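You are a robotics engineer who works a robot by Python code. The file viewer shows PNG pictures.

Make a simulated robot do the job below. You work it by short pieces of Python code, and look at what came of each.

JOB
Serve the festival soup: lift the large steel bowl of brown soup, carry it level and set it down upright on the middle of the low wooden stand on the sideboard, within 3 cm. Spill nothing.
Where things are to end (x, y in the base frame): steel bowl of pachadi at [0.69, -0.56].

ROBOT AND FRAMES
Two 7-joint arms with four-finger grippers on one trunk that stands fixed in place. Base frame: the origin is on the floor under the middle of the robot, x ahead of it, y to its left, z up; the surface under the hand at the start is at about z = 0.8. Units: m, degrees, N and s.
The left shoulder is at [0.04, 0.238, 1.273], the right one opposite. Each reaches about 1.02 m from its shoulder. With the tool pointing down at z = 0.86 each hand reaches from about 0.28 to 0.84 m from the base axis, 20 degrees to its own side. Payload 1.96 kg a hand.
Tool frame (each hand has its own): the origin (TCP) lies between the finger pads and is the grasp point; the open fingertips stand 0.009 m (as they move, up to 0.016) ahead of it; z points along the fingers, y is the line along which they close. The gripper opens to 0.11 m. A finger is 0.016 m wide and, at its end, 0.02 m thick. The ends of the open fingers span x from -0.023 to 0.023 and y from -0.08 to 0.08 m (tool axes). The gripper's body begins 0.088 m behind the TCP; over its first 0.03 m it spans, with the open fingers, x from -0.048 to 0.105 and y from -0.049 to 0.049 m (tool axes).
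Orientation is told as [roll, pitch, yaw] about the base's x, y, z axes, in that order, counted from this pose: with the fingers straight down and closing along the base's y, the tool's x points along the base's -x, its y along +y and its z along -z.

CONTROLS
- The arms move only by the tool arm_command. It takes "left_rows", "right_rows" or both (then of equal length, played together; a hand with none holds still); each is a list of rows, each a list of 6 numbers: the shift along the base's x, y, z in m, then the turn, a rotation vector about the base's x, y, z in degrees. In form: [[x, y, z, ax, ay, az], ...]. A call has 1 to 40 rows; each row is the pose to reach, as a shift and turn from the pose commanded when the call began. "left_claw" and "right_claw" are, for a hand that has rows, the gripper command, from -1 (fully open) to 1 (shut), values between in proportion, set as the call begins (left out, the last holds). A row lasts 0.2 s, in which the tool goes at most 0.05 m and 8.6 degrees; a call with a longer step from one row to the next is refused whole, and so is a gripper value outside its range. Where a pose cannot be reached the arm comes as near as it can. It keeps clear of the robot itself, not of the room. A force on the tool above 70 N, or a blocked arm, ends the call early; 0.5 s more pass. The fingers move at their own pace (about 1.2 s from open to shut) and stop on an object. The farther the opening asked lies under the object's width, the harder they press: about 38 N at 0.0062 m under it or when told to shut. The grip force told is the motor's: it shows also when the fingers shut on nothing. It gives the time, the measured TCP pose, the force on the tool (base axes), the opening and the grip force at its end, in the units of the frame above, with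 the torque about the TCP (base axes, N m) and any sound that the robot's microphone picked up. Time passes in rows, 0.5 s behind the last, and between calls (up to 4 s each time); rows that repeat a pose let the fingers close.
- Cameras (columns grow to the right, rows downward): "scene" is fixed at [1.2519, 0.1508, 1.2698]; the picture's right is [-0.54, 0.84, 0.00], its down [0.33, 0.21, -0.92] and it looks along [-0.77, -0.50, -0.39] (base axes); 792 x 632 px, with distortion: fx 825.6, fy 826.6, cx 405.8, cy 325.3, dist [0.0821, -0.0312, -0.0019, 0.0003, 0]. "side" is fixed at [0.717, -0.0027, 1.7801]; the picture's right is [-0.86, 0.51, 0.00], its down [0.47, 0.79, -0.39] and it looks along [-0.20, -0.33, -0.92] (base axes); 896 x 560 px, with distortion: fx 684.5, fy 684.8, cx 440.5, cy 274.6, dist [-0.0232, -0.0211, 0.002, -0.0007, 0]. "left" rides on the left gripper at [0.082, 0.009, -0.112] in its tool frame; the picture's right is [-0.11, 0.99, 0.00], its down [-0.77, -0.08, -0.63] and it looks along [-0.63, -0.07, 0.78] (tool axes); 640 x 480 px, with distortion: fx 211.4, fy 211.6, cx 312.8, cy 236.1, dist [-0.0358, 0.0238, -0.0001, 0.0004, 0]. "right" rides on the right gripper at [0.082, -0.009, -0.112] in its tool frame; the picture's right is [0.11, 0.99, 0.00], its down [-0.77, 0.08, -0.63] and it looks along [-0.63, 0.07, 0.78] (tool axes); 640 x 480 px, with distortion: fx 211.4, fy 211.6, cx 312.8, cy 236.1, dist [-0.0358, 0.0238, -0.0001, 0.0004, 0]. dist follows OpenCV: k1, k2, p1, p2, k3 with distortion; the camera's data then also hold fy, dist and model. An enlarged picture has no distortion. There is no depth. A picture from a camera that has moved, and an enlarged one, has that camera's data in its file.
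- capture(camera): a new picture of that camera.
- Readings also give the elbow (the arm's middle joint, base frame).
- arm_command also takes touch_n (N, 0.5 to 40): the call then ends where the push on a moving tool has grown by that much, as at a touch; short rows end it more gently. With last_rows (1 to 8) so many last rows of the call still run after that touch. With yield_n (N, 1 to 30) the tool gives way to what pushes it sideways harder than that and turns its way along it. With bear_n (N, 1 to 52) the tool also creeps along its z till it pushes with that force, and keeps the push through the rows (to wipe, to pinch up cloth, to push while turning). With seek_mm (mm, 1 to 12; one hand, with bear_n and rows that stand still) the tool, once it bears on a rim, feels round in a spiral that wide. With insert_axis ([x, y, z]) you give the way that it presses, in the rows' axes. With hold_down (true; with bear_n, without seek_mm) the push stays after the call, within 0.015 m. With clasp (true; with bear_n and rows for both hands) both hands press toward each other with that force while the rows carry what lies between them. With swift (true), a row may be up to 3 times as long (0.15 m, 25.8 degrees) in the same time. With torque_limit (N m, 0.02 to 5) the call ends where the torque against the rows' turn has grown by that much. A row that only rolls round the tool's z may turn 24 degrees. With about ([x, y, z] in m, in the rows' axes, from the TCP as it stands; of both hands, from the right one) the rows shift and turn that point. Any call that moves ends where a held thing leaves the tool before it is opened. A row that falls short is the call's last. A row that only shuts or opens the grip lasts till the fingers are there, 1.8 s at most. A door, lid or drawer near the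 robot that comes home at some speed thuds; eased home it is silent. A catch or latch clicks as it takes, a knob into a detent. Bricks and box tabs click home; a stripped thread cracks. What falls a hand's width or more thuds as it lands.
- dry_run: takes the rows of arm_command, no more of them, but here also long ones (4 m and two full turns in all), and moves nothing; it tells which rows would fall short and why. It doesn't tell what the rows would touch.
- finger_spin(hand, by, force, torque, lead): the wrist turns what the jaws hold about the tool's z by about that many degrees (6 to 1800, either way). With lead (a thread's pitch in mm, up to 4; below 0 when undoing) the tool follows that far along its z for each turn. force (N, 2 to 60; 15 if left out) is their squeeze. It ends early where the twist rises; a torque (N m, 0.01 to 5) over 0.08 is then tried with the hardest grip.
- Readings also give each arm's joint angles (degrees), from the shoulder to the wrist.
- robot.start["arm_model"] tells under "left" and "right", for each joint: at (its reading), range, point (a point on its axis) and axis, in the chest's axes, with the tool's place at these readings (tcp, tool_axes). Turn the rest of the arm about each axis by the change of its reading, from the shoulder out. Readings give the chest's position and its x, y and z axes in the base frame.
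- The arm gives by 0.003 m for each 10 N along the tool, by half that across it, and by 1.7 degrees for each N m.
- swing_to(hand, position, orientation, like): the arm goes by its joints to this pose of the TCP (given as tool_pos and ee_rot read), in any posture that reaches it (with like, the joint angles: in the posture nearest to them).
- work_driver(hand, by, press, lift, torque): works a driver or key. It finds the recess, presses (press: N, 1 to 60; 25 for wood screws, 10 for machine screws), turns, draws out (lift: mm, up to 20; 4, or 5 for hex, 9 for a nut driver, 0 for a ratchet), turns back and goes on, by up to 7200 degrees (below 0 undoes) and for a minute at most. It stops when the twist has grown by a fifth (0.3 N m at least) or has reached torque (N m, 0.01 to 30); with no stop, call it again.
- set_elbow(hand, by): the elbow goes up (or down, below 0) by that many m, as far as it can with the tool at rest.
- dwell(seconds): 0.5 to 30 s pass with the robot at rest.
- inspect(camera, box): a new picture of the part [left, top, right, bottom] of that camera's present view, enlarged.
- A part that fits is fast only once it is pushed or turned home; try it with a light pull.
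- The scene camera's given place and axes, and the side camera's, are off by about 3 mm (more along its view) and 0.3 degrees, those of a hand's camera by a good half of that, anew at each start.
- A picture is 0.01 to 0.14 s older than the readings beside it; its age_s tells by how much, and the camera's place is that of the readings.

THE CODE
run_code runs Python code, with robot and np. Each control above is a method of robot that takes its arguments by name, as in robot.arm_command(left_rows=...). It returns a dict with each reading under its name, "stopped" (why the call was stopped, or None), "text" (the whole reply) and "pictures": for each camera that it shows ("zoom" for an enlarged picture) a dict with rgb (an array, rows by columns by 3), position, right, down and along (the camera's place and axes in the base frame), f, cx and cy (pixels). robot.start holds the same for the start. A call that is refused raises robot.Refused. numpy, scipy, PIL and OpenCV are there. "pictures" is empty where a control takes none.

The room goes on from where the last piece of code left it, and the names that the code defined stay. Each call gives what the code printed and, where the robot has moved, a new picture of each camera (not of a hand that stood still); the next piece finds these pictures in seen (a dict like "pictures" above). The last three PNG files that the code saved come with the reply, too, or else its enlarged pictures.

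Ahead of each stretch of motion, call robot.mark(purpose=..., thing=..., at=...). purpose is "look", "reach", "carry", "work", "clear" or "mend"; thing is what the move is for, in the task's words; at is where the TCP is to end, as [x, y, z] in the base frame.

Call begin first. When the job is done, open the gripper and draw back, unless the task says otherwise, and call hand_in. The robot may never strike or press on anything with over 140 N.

Request:
begin()

```text
The code runs in /workdir/runs/start0.
time_s: 0.0
left_tool_pos: [0.4451, -0.026, 1.132]
left_ee_rot: [0.0, 0.1, -28.0]
left_wrist_force: [0.7, -1.0, 0.2]
left_torque: [0.0, 0.01, 0.0]
left_gripper_width: 0.1099
left_gripper_force: 0.1
left_joint angles: [106.8, 14.4, -95.3, 113.7, -106.0, 99.3, -140.9]
left_elbow: [0.4576, 0.3159, 1.3965]
right_tool_pos: [0.4777, -0.5441, 1.0925]
right_ee_rot: [0.0, -0.1, -28.0]
right_wrist_force: [-0.1, -1.0, 0.1]
right_torque: [0.0, -0.01, -0.01]
right_gripper_width: 0.1102
right_gripper_force: 0.0
right_joint angles: [81.5, -7.1, 72.5, 105.1, 41.8, 137.9, 59.5]
right_elbow: [0.4796, -0.2142, 1.2176]
chest position: [-0.0005, 0.0002, 1.2737]
chest axes: [[1.0, 0.0, 0.0], [0.0, 1.0, 0.0], [0.0, 0.0, 1.0]]
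at 0 s; pictures: scene, right, left, side
```

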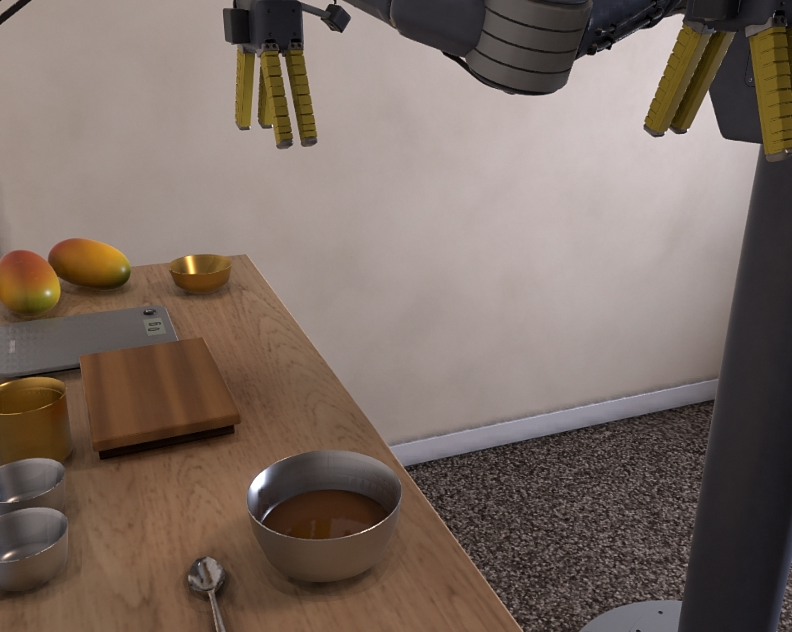

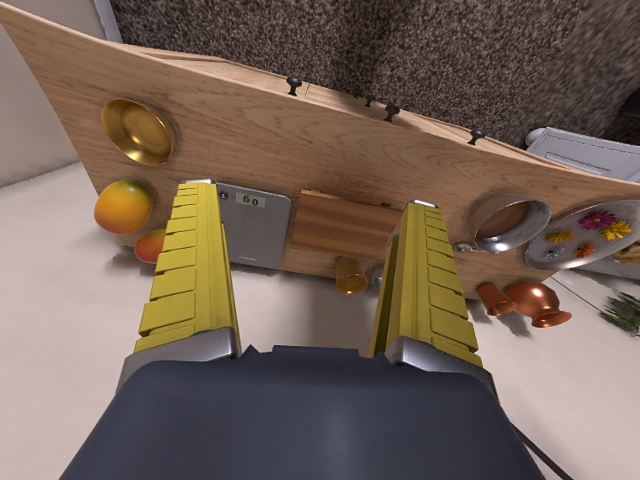

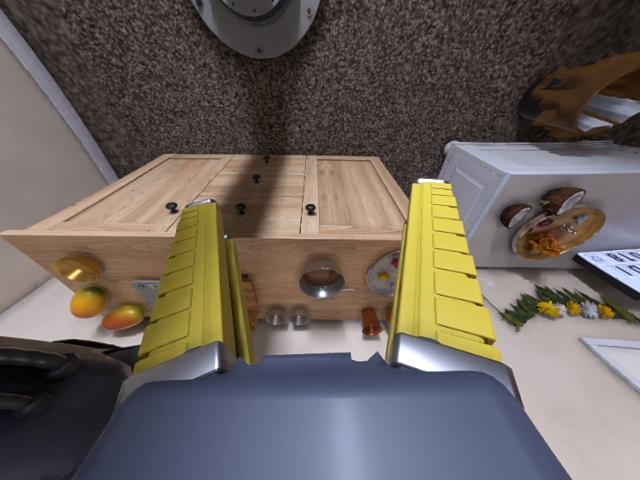

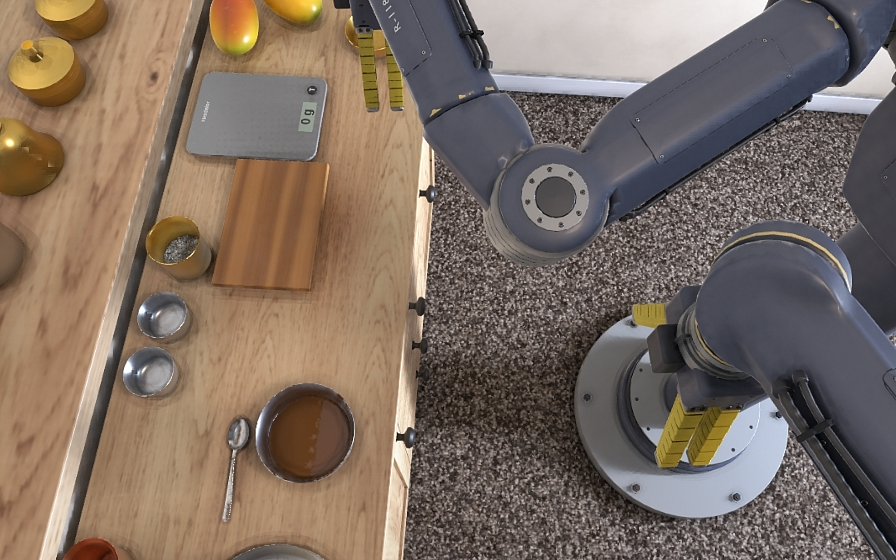

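```python
import numpy as np, cv2
from PIL import Image
S=robot.start
print(S.keys())
for k,v in S['pictures'].items():
    print(k,{a:b for a,b in v.items() if a!='rgb'})
print(S['arm_model'])
Z={}
Z['sb']=robot.inspect(camera='scene',box=[225,430,425,600])['pictures']['zoom']
Z['db']=robot.inspect(camera='side',box=[215,365,385,500])['pictures']['zoom']
for k,v in Z.items():
    print(k,v['rgb'].shape,{a:b for a,b in v.items() if a!='rgb'})
    Image.fromarray(v['rgb']).save(k+'.png')
```

```text
dict_keys(['stopped', 'text', 'time_s', 'left_tool_pos', 'left_ee_rot', 'left_wrist_force', 'left_torque', 'left_gripper_width', 'left_gripper_force', 'left_joint angles', 'left_elbow', 'right_tool_pos', 'right_ee_rot', 'right_wrist_force', 'right_torque', 'right_gripper_width', 'right_gripper_force', 'right_joint angles', 'right_elbow', 'chest position', 'chest axes', 'pictures', 'arm_model'])
scene {'position': array([1.2519, 0.1508, 1.2698]), 'right': array([-0.5431,  0.8397,  0.    ]), 'down': array([ 0.326 ,  0.2109, -0.9215]), 'along': array([-0.7738, -0.5005, -0.3883]), 'f': 825.6, 'cx': 405.8, 'cy': 325.3, 'fy': 826.6, 'dist': array([ 0.0821, -0.0312, -0.0019,  0.0003,  0.    ]), 'model': 'radial', 'age_s': 0.042}
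right {'position': array([ 0.4006, -0.5145,  1.2058]), 'right': array([0.3742, 0.9273, 0.002 ]), 'down': array([ 0.7191, -0.2915,  0.6308]), 'along': array([ 0.5856, -0.2346, -0.776 ]), 'f': 211.4, 'cx': 312.8, 'cy': 236.1, 'fy': 211.6, 'dist': array([-0.0358,  0.0238, -0.0001,  0.0004,  0.    ]), 'model': 'radial', 'age_s': 0.051}
left {'position': array([0.3755, 0.0201, 1.2434]), 'right': array([5.595e-01, 8.288e-01, 5.000e-04]), 'down': array([ 0.6432, -0.4347,  0.6303]), 'along': array([ 0.5226, -0.3523, -0.7763]), 'f': 211.4, 'cx': 312.8, 'cy': 236.1, 'fy': 211.6, 'dist': array([-0.0358,  0.0238, -0.0001,  0.0004,  0.    ]), 'model': 'radial', 'age_s': 0.049}
side {'position': array([ 0.717 , -0.0027,  1.7801]), 'right': array([-0.8575,  0.5145,  0.    ]), 'down': array([ 0.4744,  0.7907, -0.387 ]), 'along': array([-0.1991, -0.3319, -0.9221]), 'f': 684.5, 'cx': 440.5, 'cy': 274.6, 'fy': 684.8, 'dist': array([-0.0232, -0.0211,  0.002 , -0.0007,  0.    ]), 'model': 'radial', 'age_s': 0.026}
{'left': {'at': [106.77, 14.37, -95.34, 113.66, -105.97, 99.34, -140.87], 'range': [[-66.0, 170.0], [-23.0, 147.0], [-147.0, 147.0], [2.0, 144.0], [-164.0, 164.0], [-164.0, 164.0], [-172.0, 172.0]], 'point': [[0.04, 0.1611, 0.0], [0.04, 0.2383, 0.0], [0.1631, 0.2713, 0.0371], [0.4592, 0.3162, 0.1231], [0.4764, 0.2029, 0.1172], [0.4458, -0.0267, 0.0872], [0.4458, -0.0267, 0.0322]], 'axis': [[0.0, -1.0, 0.0], [-0.2886, 0.0, 0.9575], [-0.9275, -0.2482, -0.2796], [0.2652, 0.0901, -0.96], [0.1309, 0.983, 0.1284], [0.7975, 0.3373, 0.5002], [-0.0001, 0.0001, 1.0]], 'slides': [False, False, False, False, False, False, False], 'tcp': [0.4458, -0.0267, -0.1406], 'tool_axes': [[-0.8833, 0.4687, -0.0001], [0.4687, 0.8833, 0.0], [0.0001, -0.0001, -1.0]]}, 'right': {'at': [81.49, -7.13, 72.54, 105.12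, 41.76, 137.94, 59.48], 'range': [[-66.0, 170.0], [-23.0, 147.0], [-147.0, 147.0], [2.0, 144.0], [-164.0, 164.0], [-164.0, 164.0], [-172.0, 172.0]], 'point': [[0.04, -0.1611, 0.0], [0.04, -0.2383, 0.0], [0.1703, -0.2218, -0.0195], [0.4796, -0.2147, -0.0558], [0.5013, -0.3229, -0.0242], [0.478, -0.5439, 0.0477], [0.478, -0.544, -0.0073]], 'axis': [[0.0, -1.0, 0.0], [-0.1481, 0.0, -0.989], [0.9813, 0.1242, -0.1469], [-0.1044, -0.2977, -0.9489], [-0.1001, -0.9462, 0.3078], [0.4532, -0.7388, -0.4987], [0.0007, -0.0015, -1.0]], 'slides': [False, False, False, False, False, False, False], 'tcp': [0.4781, -0.5442, -0.1802], 'tool_axes': [[-0.8834, 0.4687, -0.0013], [0.4687, 0.8834, -0.001], [0.0007, -0.0015, -1.0]]}}
sb (632, 792, 3) {'position': array([1.2519, 0.1508, 1.2698]), 'right': array([-0.5431,  0.8397,  0.    ]), 'down': array([ 0.326 ,  0.2109, -0.9215]), 'along': array([-0.7738, -0.5005, -0.3883]), 'f': 3102.4, 'cx': 698.1, 'cy': -391.8, 'age_s': 0.042}
db (563, 896, 3) {'position': array([ 0.717 , -0.0027,  1.7801]), 'right': array([-0.8575,  0.5145,  0.    ]), 'down': array([ 0.4744,  0.7907, -0.387 ]), 'along': array([-0.1991, -0.3319, -0.9221]), 'f': 2841.8, 'cx': 1032.9, 'cy': -375.2, 'age_s': 0.026}
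at 0 s; pictures: sb.png, db.png
```

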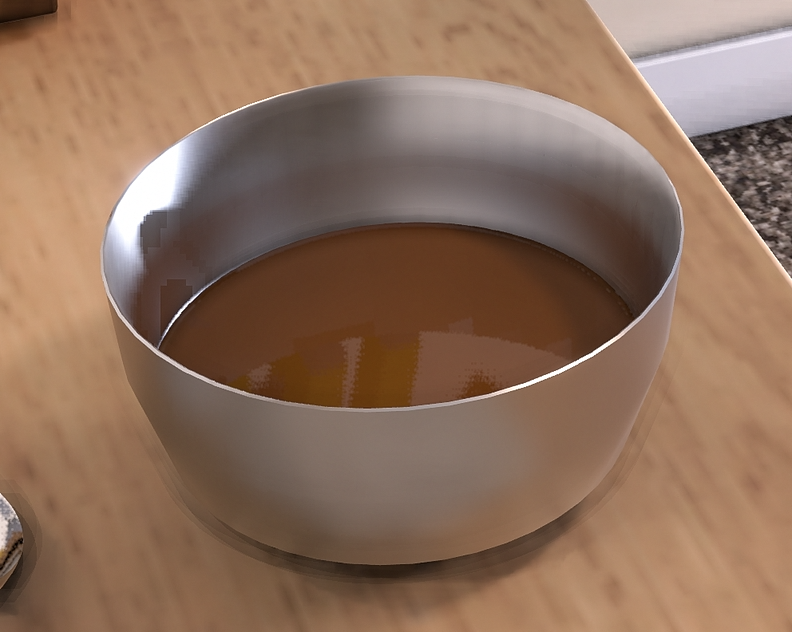

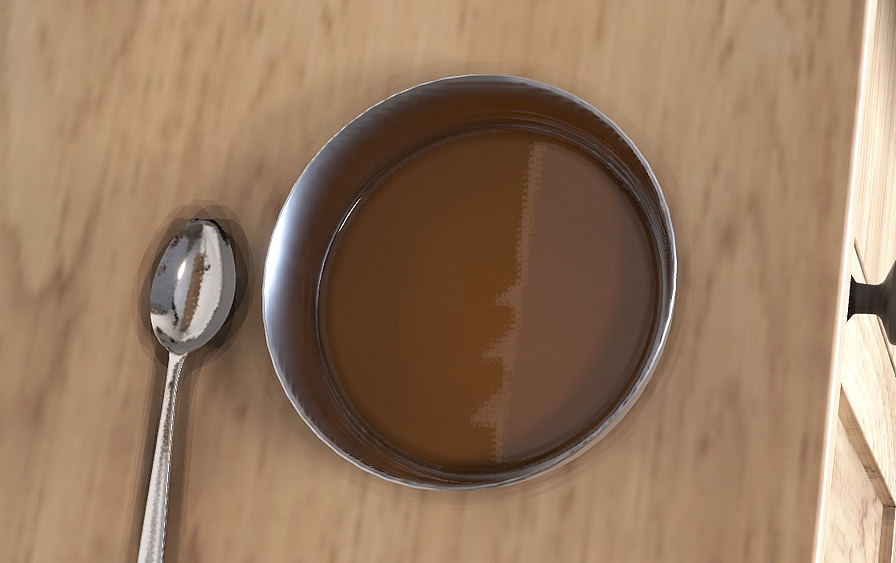

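```python
Z['ss']=robot.inspect(camera='scene',box=[60,320,260,480])['pictures']['zoom']
Z['ds']=robot.inspect(camera='side',box=[160,140,400,310])['pictures']['zoom']
for k in ['ss','ds']:
    v=Z[k]
    print(k,v['rgb'].shape,{a:b for a,b in v.items() if a!='rgb'})
    Image.fromarray(v['rgb']).save(k+'.png')
def ray(c,u,v):
    if 'dist' in c and c.get('dist') is not None:
        K=np.array([[c['f'],0,c['cx']],[0,c.get('fy',c['f']),c['cy']],[0,0,1]])
        p=cv2.undistortPoints(np.array([[[u,v]]],float),K,np.array(c['dist']))[0,0]
        x,y=p
    else:
        x=(u-c['cx'])/c['f'];y=(v-c['cy'])/c['f']
    d=np.array(c['along'])+x*np.array(c['right'])+y*np.array(c['down'])
    return np.array(c['position']),d/np.linalg.norm(d)
def proj(c,P):
    P=np.atleast_2d(P)-np.array(c['position'])
    X=np.stack([P@c['right'],P@c['down'],P@c['along']],1)
    if 'dist' in c:
        K=np.array([[c['f'],0,c['cx']],[0,c.get('fy',c['f']),c['cy']],[0,0,1]])
        return cv2.projectPoints(X,np.zeros(3),np.zeros(3),K,np.array(c['dist']))[0][:,0]
    return np.stack([c['cx']+c['f']*X[:,0]/X[:,2],c['cy']+c['f']*X[:,1]/X[:,2]],1)
def onz(c,u,v,z):
    o,d=ray(c,u,v);return o+d*(z-o[2])/d[2]
def tri(*obs):
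    A=np.zeros((3,3));b=np.zeros(3)
    for c,u,v in obs:
        o,d=ray(c,u,v);M=np.eye(3)-np.outer(d,d);A+=M;b+=M@o
    P=np.linalg.solve(A,b)
    e=[np.linalg.norm(np.cross(P-ray(c,u,v)[0],ray(c,u,v)[1])) for c,u,v in obs]
    return P,e
from scipy.optimize import least_squares
rs=[(102,260),(120,195),(180,140),(260,100),(410,76),(520,88),(620,132),(675,190),(683,230),(660,295),(600,348),(500,392),(360,410),(240,391),(160,352),(115,305)]
rd=[(263,295),(280,215),(330,140),(400,92),(485,75),(570,93),(640,155),(676,260),(665,335),(620,415),(550,470),(455,489),(380,476),(310,425),(272,355)]
def res(p):
    r=[]
    for c,pts in ((Z['sb'],rs),(Z['db'],rd)):
        for u,v in pts:
            q=onz(c,u,v,p[2]);r.append(np.hypot(*(q[:2]-p[:2]))-p[3])
    return r
f=least_squares(res,[0.7,-0.2,0.87,0.07]);print(f.x,np.round(f.fun*1000,1))
```

```text
ss (632, 792, 3) {'position': array([1.2519, 0.1508, 1.2698]), 'right': array([-0.5431,  0.8397,  0.    ]), 'down': array([ 0.326 ,  0.2109, -0.9215]), 'along': array([-0.7738, -0.5005, -0.3883]), 'f': 3280.5, 'cx': 1362.7, 'cy': 20.7, 'age_s': 0.042}
ds (563, 896, 3) {'position': array([ 0.717 , -0.0027,  1.7801]), 'right': array([-0.8575,  0.5145,  0.    ]), 'down': array([ 0.4744,  0.7907, -0.387 ]), 'along': array([-0.1991, -0.3319, -0.9221]), 'f': 2254.2, 'cx': 979.1, 'cy': 446.6, 'age_s': 0.026}
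[ 0.78895768 -0.23106451  0.8653981   0.06559533] [-0.1  0.5  0.1  0.8  0.3 -0.2 -0.9  0.1  0.2  0.4  0.2  0.4  0.4 -0.2
 -0.5 -0.2  0.  -0.   0.1  0.1 -0.3  0.  -0.6 -0.1 -0.1  0.3  0.6 -0.6
 -0.2 -0.3 -0.3]
at 0 s; pictures: ss.png, ds.png
```

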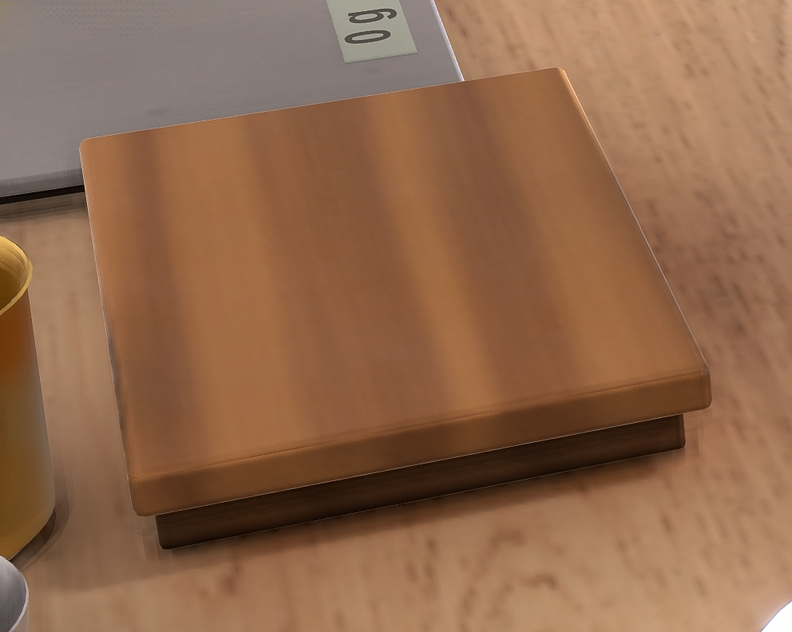

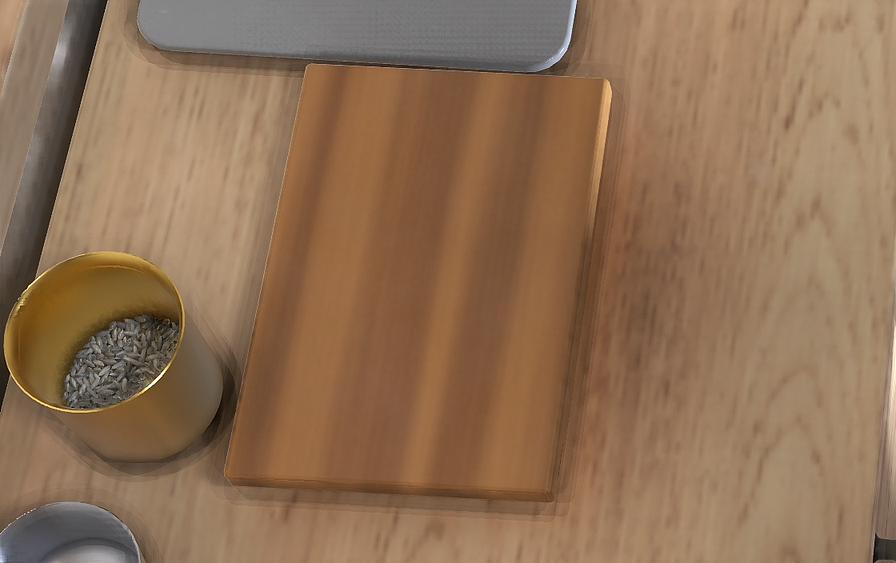

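```python
cs=[((81,140),(305,64)),((562,68),(606,79)),((707,368),(549,491)),((130,478),(225,476))]
P=[]
for a,b in cs:
    p,e=tri((Z['ss'],*a),(Z['ds'],*b));P.append(p);print(p,e)
print(np.mean(P,0))
# soup
ss=[(162,345),(200,297),(260,256),(330,233),(410,225),(480,231),(560,257),(610,290),(632,316)]
sd=[(325,300),(345,225),(400,165),(450,139),(510,131),(570,146),(630,195),(657,270),(645,340),(600,410),(540,455),(470,472),(400,455),(350,400)]
def res(p):
    r=[]
    for c,pts in ((Z['sb'],ss),(Z['db'],sd)):
        for u,v in pts:
            q=onz(c,u,v,p[2]);r.append(np.hypot(*(q[:2]-p[:2]))-p[3])
    return r
g=least_squares(res,[0.7,-0.2,0.87,0.07]);print(g.x,np.round(g.fun*1000,1))
sc=S['pictures']['scene'];sdc=S['pictures']['side']
print('spoon',tri((sc,206,557),(sdc,242,417)),tri((sc,211,593),(sdc,234,450)))
print('stand foot', onz(Z['ss'],160,548,0.8),onz(Z['ss'],685,446,0.8))
print('table corner',tri((sc,247,255),(S['pictures']['right'],0,0)))
for z in (0.79,0.8,0.81): print(z,onz(sc,400,462,z),onz(sc,520,628,z),onz(sc,247,255,z),onz(sdc,410,300,z),onz(sdc,383,555,z))
# overlay
for k in ('sb','db'):
    im=Z[k]['rgb'].copy()
    t=np.linspace(0,2*np.pi,200)
    for (z,r) in ((f.x[2],f.x[3]),(0.8,0.04),(0.8,0.045),(0.81,0.053),(0.83,0.061)):
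        pts=proj(Z[k],np.stack([f.x[0]+r*np.cos(t),f.x[1]+r*np.sin(t),z+0*t],1))
        for u,v in pts: cv2.circle(im,(int(round(u)),int(round(v))),1,(0,255,0) if z!=0.8 else (0,0,255),-1)
    Image.fromarray(im).save(k+'_o.png')
```

```text
[ 0.69205692 -0.68385833  0.8402671 ] [np.float64(0.0008360774156630046), np.float64(0.0008360774156629587)]
[ 0.5699527  -0.60102714  0.83955853] [np.float64(0.0005078358122563051), np.float64(0.000507835812256144)]
[ 0.69074204 -0.42332978  0.8375766 ] [np.float64(0.00046709033348434715), np.float64(0.00046709033348440803)]
[ 0.81323143 -0.50559239  0.83761757] [np.float64(0.001132729357324596), np.float64(0.0011327293573246701)]
[ 0.69149578 -0.55345191  0.83875495]
[ 0.78653201 -0.21765449  0.88852376  0.05290073] [ 34.3  18.2   0.2 -15.1 -24.8 -21.5  -4.9  11.1  21.2  -4.1  -2.9  -2.5
  -1.6  -0.8  -0.1   1.1   1.2  -0.4  -1.8  -1.3  -0.7  -1.   -3.6]
spoon (array([ 0.85977407, -0.30727127,  0.81237473]), [np.float64(0.0013560403088962547), np.float64(0.0013560403088961864)]) (array([ 0.88883242, -0.27163676,  0.81174242]), [np.float64(0.0010701941452339377), np.float64(0.0010701941452337692)])
stand foot [ 0.79447699 -0.52747021  0.8       ] [ 0.67887062 -0.44747601  0.8       ]
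table corner (array([ 0.22101023, -0.8490599 ,  0.81067319]), [np.float64(0.0033775545233459417), np.float64(0.0033775545233458025)])
0.79 [ 0.61618336 -0.26780474  0.79      ] [ 0.76723948 -0.05443462  0.79      ] [ 0.17367364 -0.89952619  0.79      ] [ 0.5654817 -0.3468505  0.79     ] [ 0.77901287 -0.04917709  0.79      ]
0.8 [ 0.62943298 -0.25908018  0.8       ] [ 0.77734078 -0.05015712  0.8       ] [ 0.19614605 -0.87763527  0.8       ] [ 0.56701204 -0.34337459  0.8       ] [ 0.77838655 -0.04870767  0.8       ]
0.81 [ 0.6426826  -0.25035561  0.81      ] [ 0.78744209 -0.04587962  0.81      ] [ 0.21861846 -0.85574436  0.81      ] [ 0.56854237 -0.33989867  0.81      ] [ 0.77776022 -0.04823825  0.81      ]
at 0 s; pictures: sb_o.png, db_o.png
```

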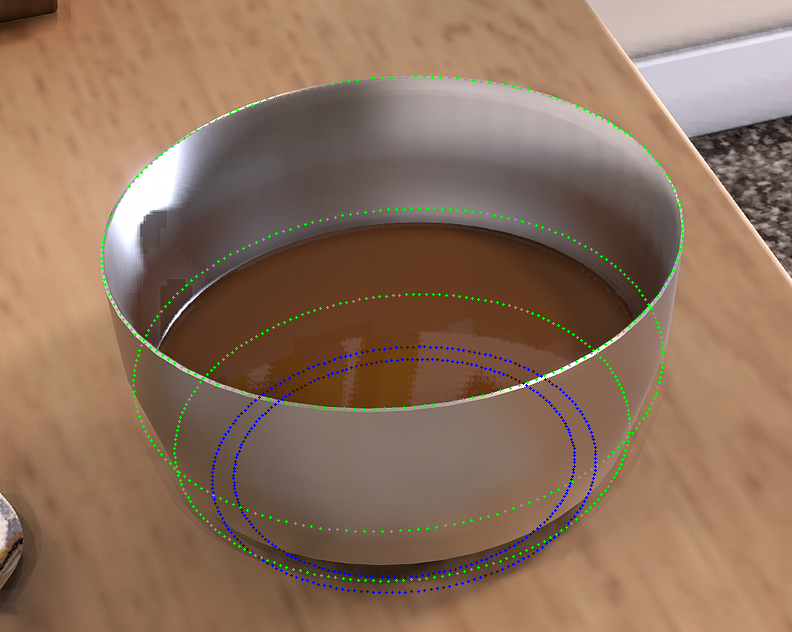

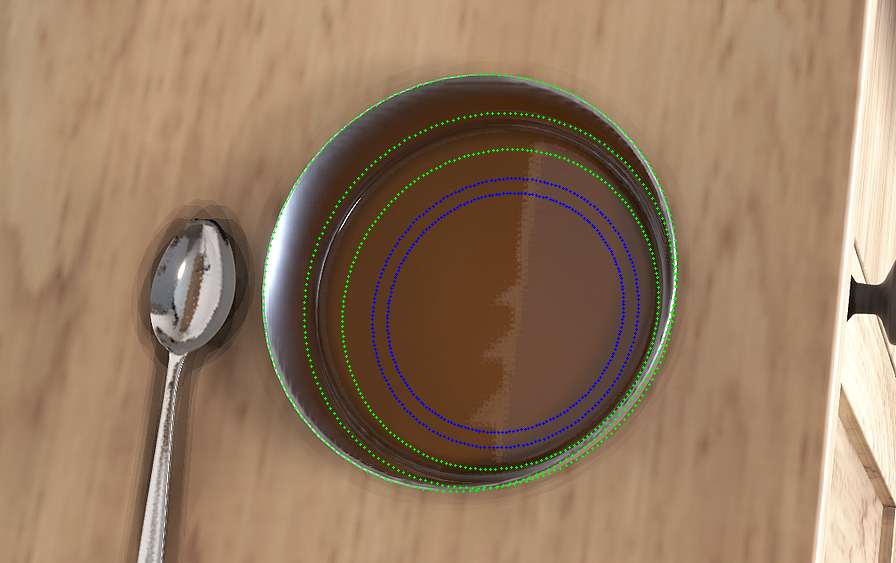

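```python
Z['h1']=robot.inspect(camera='scene',box=[190,0,390,160])['pictures']['zoom']
Z['h2']=robot.inspect(camera='scene',box=[600,0,792,170])['pictures']['zoom']
Z['h3']=robot.inspect(camera='side',box=[590,270,790,480])['pictures']['zoom']
for k in ['h1','h2','h3']:
    Image.fromarray(Z[k]['rgb']).save(k+'.png')
def res(p):
    r=[]
    for c,pts in ((Z['sb'],ss),(Z['db'],sd)):
        for u,v in pts:
            q=onz(c,u,v,p[0]);r.append(np.hypot(*(q[:2]-f.x[:2]))-p[1])
    return r
g=least_squares(res,[0.827,0.058]);print(g.x,np.round(g.fun*1000,1))
```

```text
[0.82950208 0.05503679] [ 1.3  0.5  0.9  0.4 -0.6 -1.  -1.   0.1  1.  -0.7  0.2 -0.3 -0.  -0.1
 -0.1  0.4  0.3 -1.2 -1.9 -0.5  1.1  1.7 -0.5]
at 0 s; pictures: h1.png, h2.png, h3.png
```

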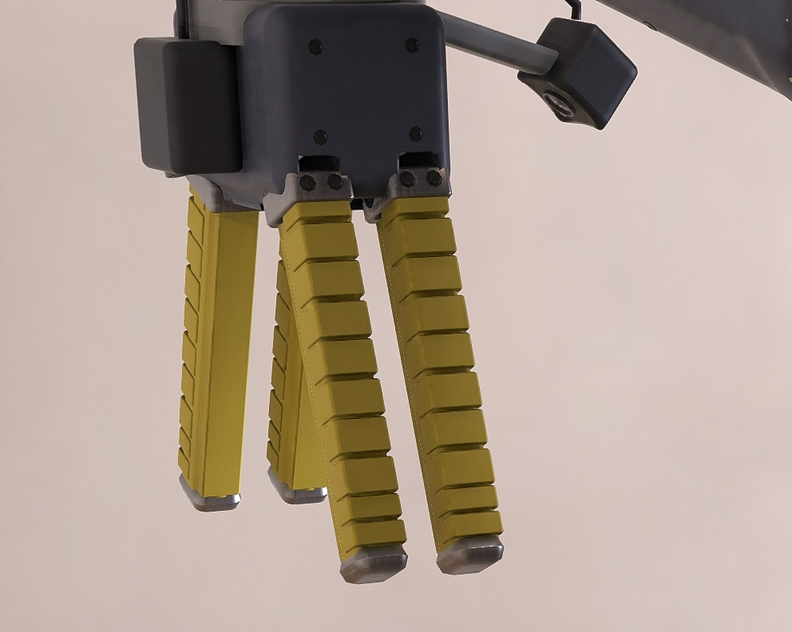

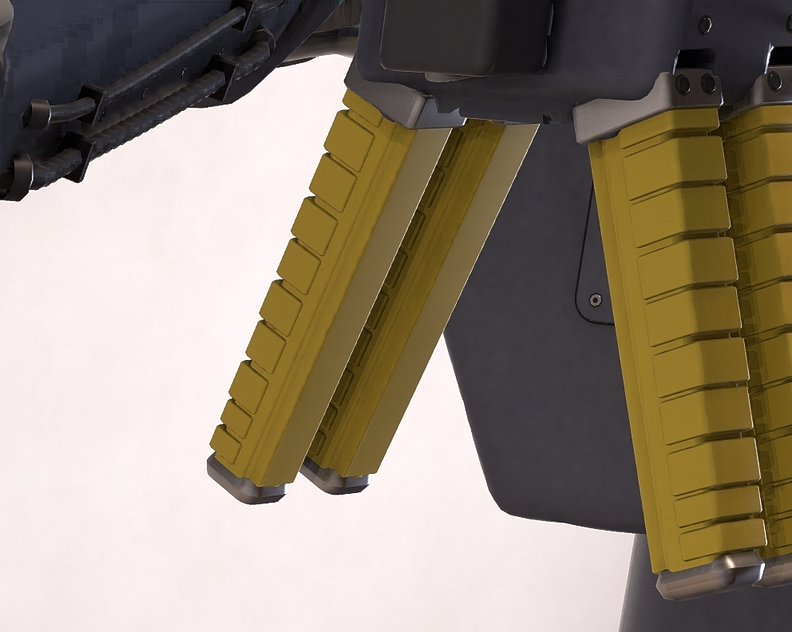

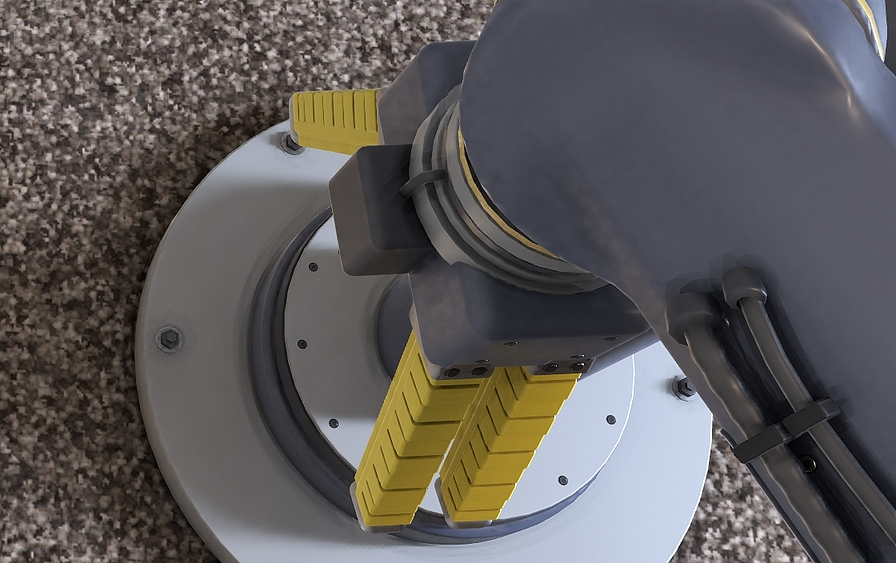

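```python
from scipy.spatial.transform import Rotation as R
R0=np.diag([-1.,1,-1])
def rot(rpy): return R.from_euler('xyz',rpy,degrees=True).as_matrix()@R0
def totool(c,u,v,pos,Rm,xplane):
    o,d=ray(c,u,v);o=Rm.T@(o-np.array(pos));d=Rm.T@d
    return o+d*(xplane-o[0])/d[0]
Rl=rot(S['left_ee_rot']);print(Rl)
for nm,uv in dict(in_top=(416,130),in_tip=(266,483),out_top=(345,92),out_tip=(210,445),cap1=(207,460),cap2=(250,503),b_in_top=(588,143),b_in_tip=(655,572),b_out_top=(672,112),b_out_tip=(722,560)).items():
    print(nm,np.round(totool(Z['h2'],*uv,S['left_tool_pos'],Rl,-0.023),4))
Z['bl']=robot.inspect(camera='scene',box=[235,480,335,595])['pictures']['zoom']
Z['br']=robot.inspect(camera='scene',box=[315,475,415,590])['pictures']['zoom']
for k in ['bl','br']:
    Image.fromarray(Z[k]['rgb']).save(k+'.png');print(Z[k]['rgb'].shape)
```

```text
[[-8.82946248e-01  4.69471563e-01 -1.54103348e-03]
 [ 4.69470848e-01  8.82947593e-01  8.19382036e-04]
 [ 1.74532837e-03  5.42101086e-20 -9.99998477e-01]]
in_top [-0.023  -0.0201 -0.0858]
in_tip [-0.023  -0.0547  0.0021]
out_top [-0.023  -0.0437 -0.0931]
out_tip [-0.023  -0.0758 -0.0045]
cap1 [-0.023  -0.0763 -0.0006]
cap2 [-0.023  -0.0594  0.008 ]
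b_in_top [-0.023   0.0299 -0.0859]
b_in_tip [-0.023   0.0658  0.0038]
b_out_top [-0.023   0.0509 -0.0936]
b_out_tip [-0.023   0.0825 -0.0018]
(632, 792, 3)
(632, 792, 3)
at 0 s; pictures: bl.png, br.png
```

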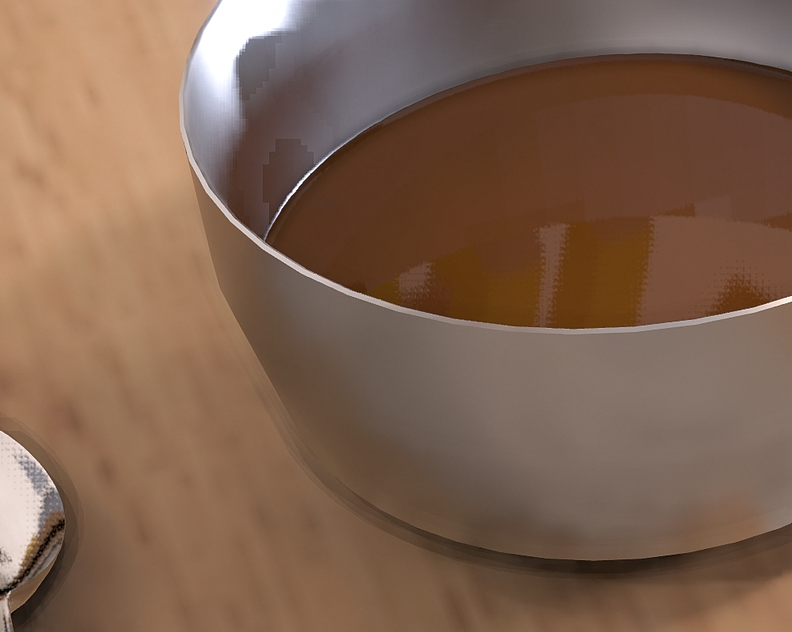

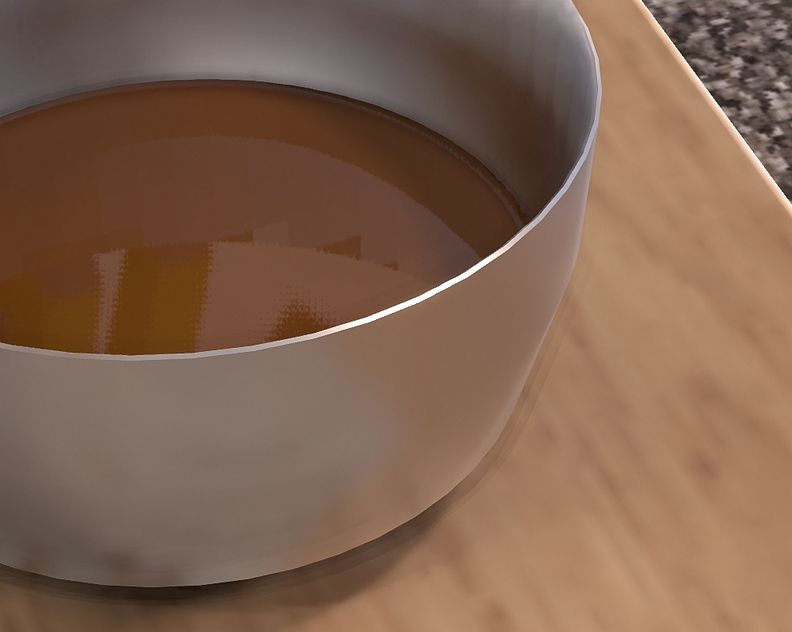

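```python
L=[(186,160),(195,200),(207,245),(219,287),(240,325),(265,372),(285,410),(305,447),(330,472),(380,508),(440,536),(510,554),(580,560),(660,555),(740,538)]
Rr=[(596,140),(588,195),(578,252),(560,300),(535,360),(512,415),(495,446),(455,492),(400,530),(330,562),(250,580),(160,586),(80,582)]
def closest(c,u,v):
    o,d=ray(c,u,v);out=[]
    zs=np.arange(0.80,0.8655,0.0025)
    return zs,np.array([np.hypot(*(onz(c,u,v,z)[:2]-f.x[:2])) for z in zs])
for nm,c,pts in (('L',Z['bl'],L),('R',Z['br'],Rr)):
    A=np.array([closest(c,u,v)[1] for u,v in pts]);zs=closest(c,1,1)[0]
    print(nm,[(round(z,4),round(r,4)) for z,r in zip(zs.tolist(),A.min(0).tolist())])
Z['e1']=robot.inspect(camera='scene',box=[380,440,560,632])['pictures']['zoom']
Z['e2']=robot.inspect(camera='side',box=[330,330,450,560])['pictures']['zoom']
for k in ['e1','e2']:
    Image.fromarray(Z[k]['rgb']).save(k+'.png');print(Z[k]['rgb'].shape)
```

```text
L [(0.8, 0.0356), (0.8025, 0.0386), (0.805, 0.0416), (0.8075, 0.0446), (0.81, 0.0476), (0.8125, 0.0505), (0.815, 0.0533), (0.8175, 0.0551), (0.82, 0.0558), (0.8225, 0.0568), (0.825, 0.0575), (0.8275, 0.0583), (0.83, 0.0592), (0.8325, 0.0602), (0.835, 0.0608), (0.8375, 0.0616), (0.84, 0.0625), (0.8425, 0.0634), (0.845, 0.0636), (0.8475, 0.064), (0.85, 0.0645), (0.8525, 0.0647), (0.855, 0.065), (0.8575, 0.0655), (0.86, 0.0656), (0.8625, 0.0658), (0.865, 0.0663)]
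R [(0.8, 0.0357), (0.8025, 0.0387), (0.805, 0.0417), (0.8075, 0.0447), (0.81, 0.0477), (0.8125, 0.0506), (0.815, 0.0536), (0.8175, 0.055), (0.82, 0.056), (0.8225, 0.0566), (0.825, 0.0574), (0.8275, 0.0583), (0.83, 0.0594), (0.8325, 0.0602), (0.835, 0.0608), (0.8375, 0.0616), (0.84, 0.0626), (0.8425, 0.0632), (0.845, 0.0638), (0.8475, 0.0639), (0.85, 0.0642), (0.8525, 0.0646), (0.855, 0.0651), (0.8575, 0.0652), (0.86, 0.0654), (0.8625, 0.0659), (0.865, 0.0665)]
(632, 792, 3)
(563, 896, 3)
at 0 s; pictures: e1.png, e2.png
```

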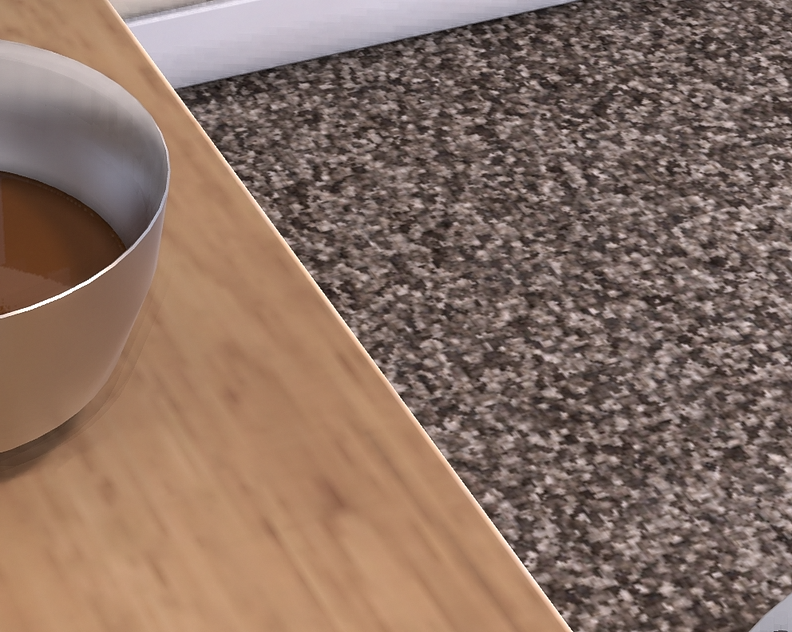

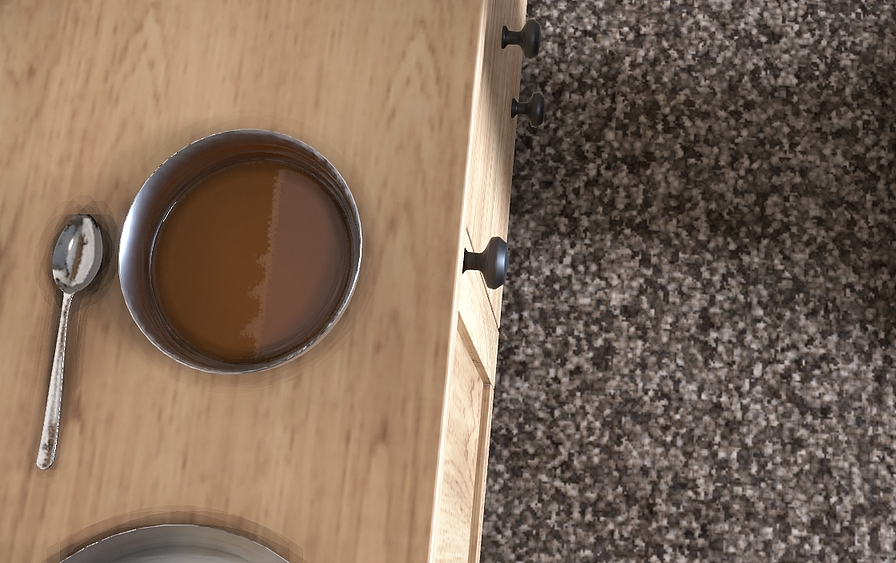

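```python
for z in (0.80,0.805,0.81,0.815):
    a=onz(Z['e1'],180,95,z);b=onz(Z['e1'],568,628,z);c=onz(Z['e2'],486,5,z);d=onz(Z['e2'],431,555,z)
    n=np.array([-(b-a)[1],(b-a)[0]]);n/=np.linalg.norm(n)
    print(z,(c-a)[:2]@n,(d-a)[:2]@n)
C=np.array([f.x[0],f.x[1]]); T=np.array([0.691,-0.556])
def grasp_pose(phi,lean):
    e=np.array([np.cos(np.radians(phi)),np.sin(np.radians(phi)),0.])  # outward
    t=np.cross([0,0,1.],e)
    Rg=R.from_rotvec(np.radians(lean)*t).as_matrix()@rot([0,0,phi-270])
    tip=np.array([*C,0.8435])+e*0.0605
    return tip-0.011*Rg[:,2],Rg,e
def mj(s): return 10*s**3-15*s**4+6*s**5
cmd={'p':np.array(S['right_tool_pos']),'R':rot([0,0,-28])}
def rows_of(poses):
    return [[*map(float,p-cmd['p']),*map(float,R.from_matrix(Rm@cmd['R'].T).as_rotvec(degrees=True))] for p,Rm in poses]
def slerp(Ra,Rb,s): return R.from_rotvec(s*R.from_matrix(Rb@Ra.T).as_rotvec()).as_matrix()@Ra
for phi in (200,215,230):
    pg,Rg,e=grasp_pose(phi,16)
    d=np.array([*(T-C),0.031])
    ps=[(pg+[0,0,0.06],Rg),(pg,Rg),(pg+[0,0,0.07],Rg),(pg+d+[0,0,0.04],Rg),(pg+d,Rg),(pg+d-0.1*Rg[:,2],Rg)]
    r=robot.dry_run(right_rows=rows_of(ps))
    print(phi,pg,Rg[:,2],r['text'])
print(r.keys())
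```

```text
0.8 -0.00011473453364175065 8.585448588235159e-05
0.805 0.0031622969473199558 0.0033618626578984976
0.81 0.00643932842828172 0.006637870829914609
0.815 0.009716359909243409 0.009913879001930588
200 [ 0.72925712 -0.25279373  0.85407388] [ 0.25901439  0.09427353 -0.9612617 ] right hand would fall short: row 1, 2, 3 (row 1: the arm would meet the other arm; short by 0.035 m and 4.0 degrees; another posture of the arm reaches the last pose)
215 [ 0.7369153  -0.26750497  0.85407388] [ 0.2257889   0.15809909 -0.9612617 ] every row is in reach
230 [ 0.74812009 -0.27973285  0.85407388] [ 0.17717628  0.21115046 -0.9612617 ] every row is in reach
dict_keys(['stopped', 'text', 'every row is in reach', 'pictures'])
at 0 s; pictures: scene, side
```

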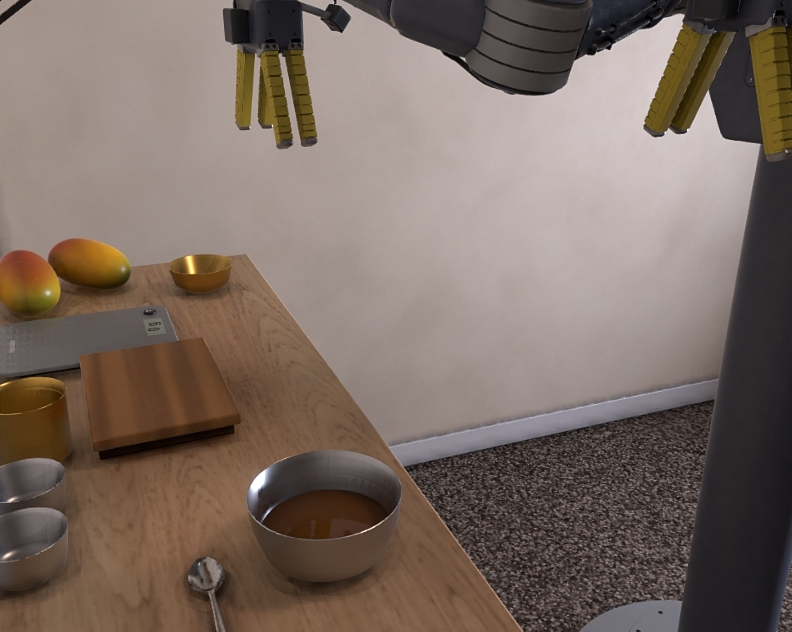

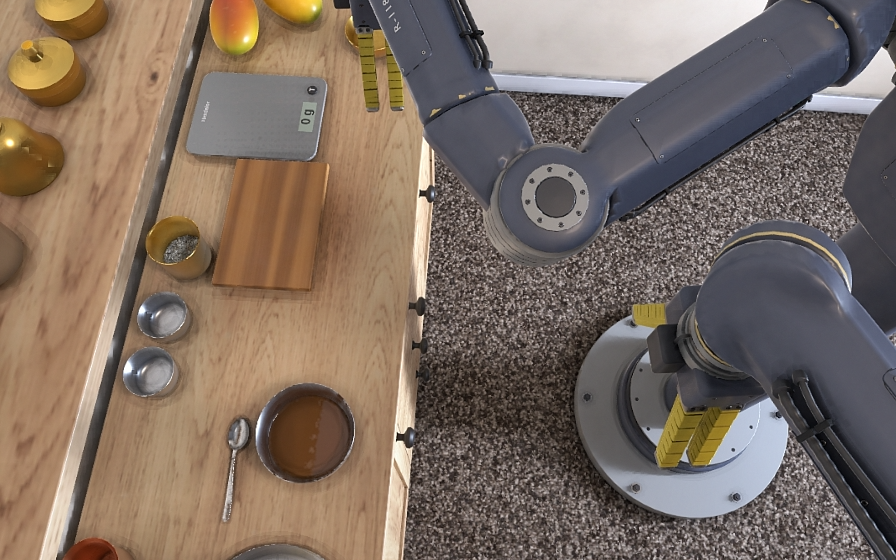

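```python
def bez(P,s):
    P=[np.array(p,float) for p in P]
    while len(P)>1: P=[(1-s)*a+s*b for a,b in zip(P[:-1],P[1:])]
    return P[0]
def path(P,n,Ra,Rb,rend=1.0,prof=mj):
    ss_=np.linspace(0,1,400);pts=np.array([bez(P,s) for s in ss_])
    Ls=np.r_[0,np.cumsum(np.linalg.norm(np.diff(pts,axis=0),axis=1))]
    out=[]
    for i in range(1,n+1):
        s=np.interp(prof(i/n)*Ls[-1],Ls,ss_)
        out.append((bez(P,s),slerp(Ra,Rb,mj(min(1,i/n/rend)))))
    return out
for phi in (225,235,245):
    pg,Rg,e=grasp_pose(phi,16)
    up=np.array([0,0,1.])+e*np.tan(np.radians(10))
    pre=pg+up*0.055
    ps=path([cmd['p'],cmd['p']+[0.1,0.1,-0.02],pre+up*0.11,pre],18,cmd['R'],Rg,0.9)
    d=np.array([*(T-C),0.039])
    ps2=[(pg,Rg),(pg+[0,0,0.08],Rg),(pg+d+[0,0,0.04],Rg),(pg+d,Rg),(pg+d+up*0.12,Rg)]
    rw=np.array(rows_of(ps));print(phi,np.linalg.norm(np.diff(rw[:,:3],axis=0),axis=1).max())
    print(robot.dry_run(right_rows=rows_of(ps+ps2))['text'])
    for dy in (0.03,0.06):
        print(' margin',dy,robot.dry_run(right_rows=rows_of(ps+[(pg+[0,dy,0.04],Rg)]))['text'])
```

```text
225 0.044636573933149085
every row is in reach
 margin 0.03 every row is in reach
 margin 0.06 right hand would fall short: row 19 (row 19: the arm would meet the other arm; short by 0.023 m and 0.0 degrees; another posture of the arm reaches the last pose)
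235 0.04476524344253168
every row is in reach
 margin 0.03 every row is in reach
 margin 0.06 every row is in reach
245 0.04515367101349983
every row is in reach
 margin 0.03 every row is in reach
 margin 0.06 every row is in reach
at 0 s; pictures: scene, side
```

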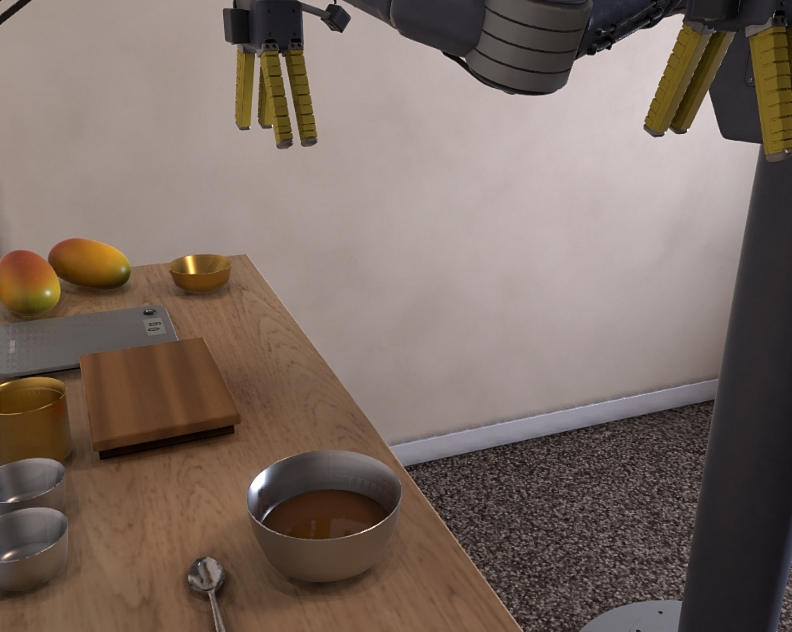

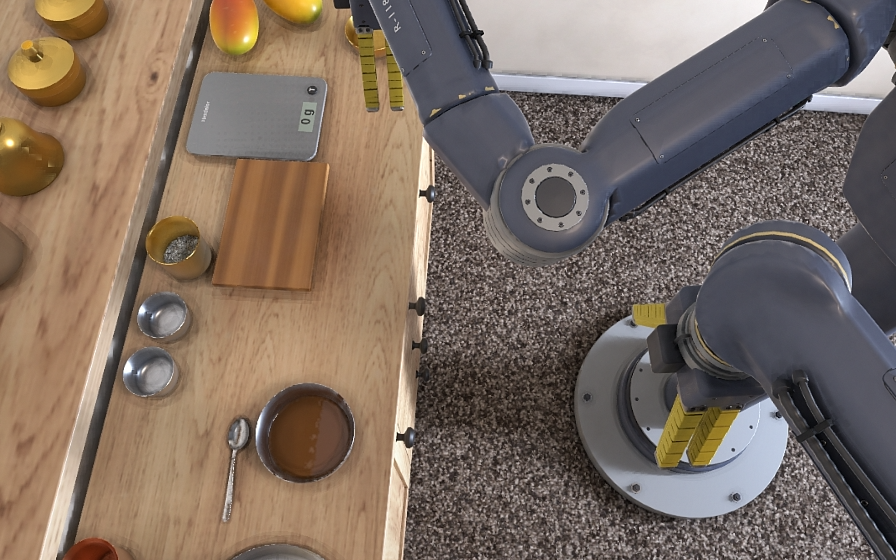

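```python
def go(poses,**kw):
    r=robot.arm_command(right_rows=rows_of(poses),**kw)
    if r['stopped'] is None:
        cmd['p'],cmd['R']=np.array(poses[-1][0]),poses[-1][1]
    print(r['text']);return r
pg,Rg,e=grasp_pose(235,16)
up=np.array([0,0,1.])+e*np.tan(np.radians(10))
pre=pg+up*0.05
robot.mark(purpose='reach',thing='large steel bowl of brown soup',at=pg.tolist())
r=go(path([cmd['p'],cmd['p']+[0.1,0.1,-0.02],pre+up*0.11,pre],18,cmd['R'],Rg,0.9),right_claw=0.36)
print(pre,R.from_matrix(Rg@R0.T).as_euler('xyz',degrees=True))
```

```text
time_s: 6.4
left_tool_pos: [0.4451, -0.026, 1.132]
left_ee_rot: [0.0, 0.1, -28.0]
left_wrist_force: [0.1, -0.7, 0.3]
left_torque: [-0.01, -0.01, 0.01]
left_gripper_width: 0.1099
left_gripper_force: 0.1
left_joint angles: [106.8, 14.4, -95.3, 113.7, -106.0, 99.3, -140.9]
left_elbow: [0.4576, 0.3159, 1.3965]
right_tool_pos: [0.7477, -0.29, 0.9048]
right_ee_rot: [15.8, -0.1, -35.0]
right_wrist_force: [0.8, 0.9, 0.6]
right_torque: [0.04, 0.02, 0.02]
right_gripper_width: 0.0359
right_gripper_force: 4.0
right_joint angles: [94.6, -14.8, 127.1, 66.6, 66.1, 74.5, 141.0]
right_elbow: [0.4759, -0.1507, 1.2894]
right joints allow a turn about the tool's z of: [0.0, -320.0]
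chest position: [-0.0005, 0.0002, 1.2737]
chest axes: [[1.0, 0.0, 0.0], [0.0, 1.0, 0.0], [0.0, 0.0, 1.0]]
[ 0.74746036 -0.29032881  0.90407388] [ 1.60000000e+01 -1.27222187e-14 -3.50000000e+01]
at 6 s; pictures: scene, right, side
```

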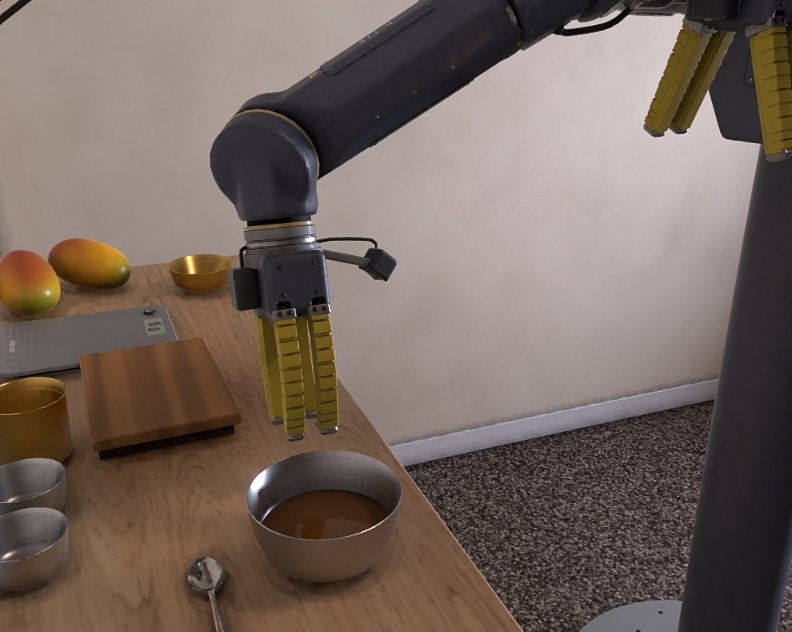

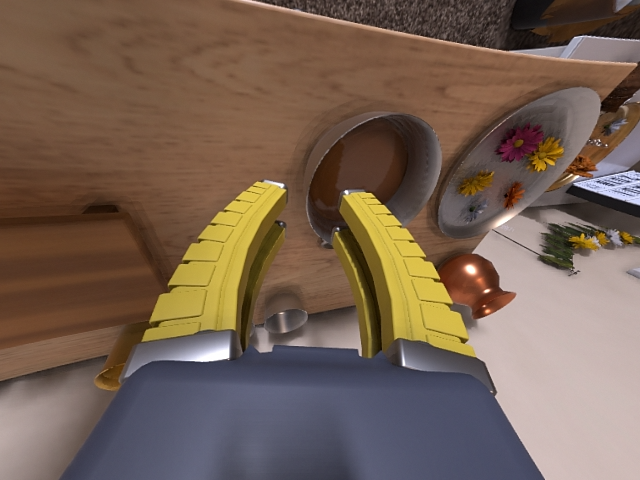

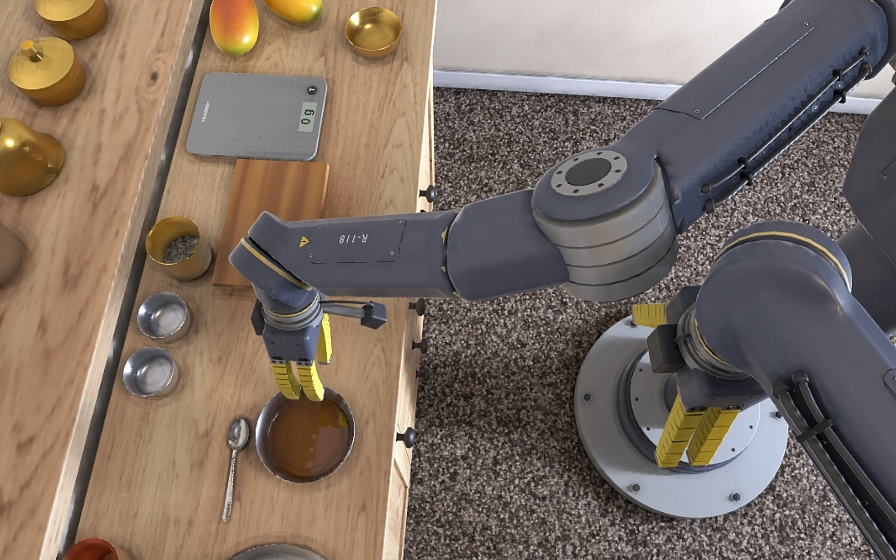

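```python
r1=r
Z['f1']=robot.inspect(camera='right',box=[220,160,420,370])['pictures']['zoom']
Z['f2']=robot.inspect(camera='right',box=[250,95,460,260])['pictures']['zoom']
Z['f3']=robot.inspect(camera='scene',box=[220,300,400,480])['pictures']['zoom']
for k in ['f1','f2','f3']:
    Image.fromarray(Z[k]['rgb']).save(k+'.png');print(Z[k]['rgb'].shape,{a:b for a,b in Z[k].items() if a!='rgb'})
```

```text
(480, 640, 3) {'position': array([ 0.6566, -0.2746,  1.0098]), 'right': array([0.46  , 0.846 , 0.2696]), 'down': array([ 0.5799, -0.5162,  0.6304]), 'along': array([ 0.6724, -0.1337, -0.728 ]), 'f': 477.7, 'cx': 303.6, 'cy': 173.5, 'age_s': 0.031}
(480, 640, 3) {'position': array([ 0.6566, -0.2746,  1.0098]), 'right': array([0.46  , 0.846 , 0.2696]), 'down': array([ 0.5799, -0.5162,  0.6304]), 'along': array([ 0.6724, -0.1337, -0.728 ]), 'f': 608.0, 'cx': 197.2, 'cy': 410.4, 'age_s': 0.031}
(632, 792, 3) {'position': array([1.2519, 0.1508, 1.2698]), 'right': array([-0.5431,  0.8397,  0.    ]), 'down': array([ 0.326 ,  0.2109, -0.9215]), 'along': array([-0.7738, -0.5005, -0.3883]), 'f': 2907.9, 'cx': 732.0, 'cy': 88.9, 'age_s': 0.021}
at 6 s; pictures: f1.png, f2.png, f3.png
```

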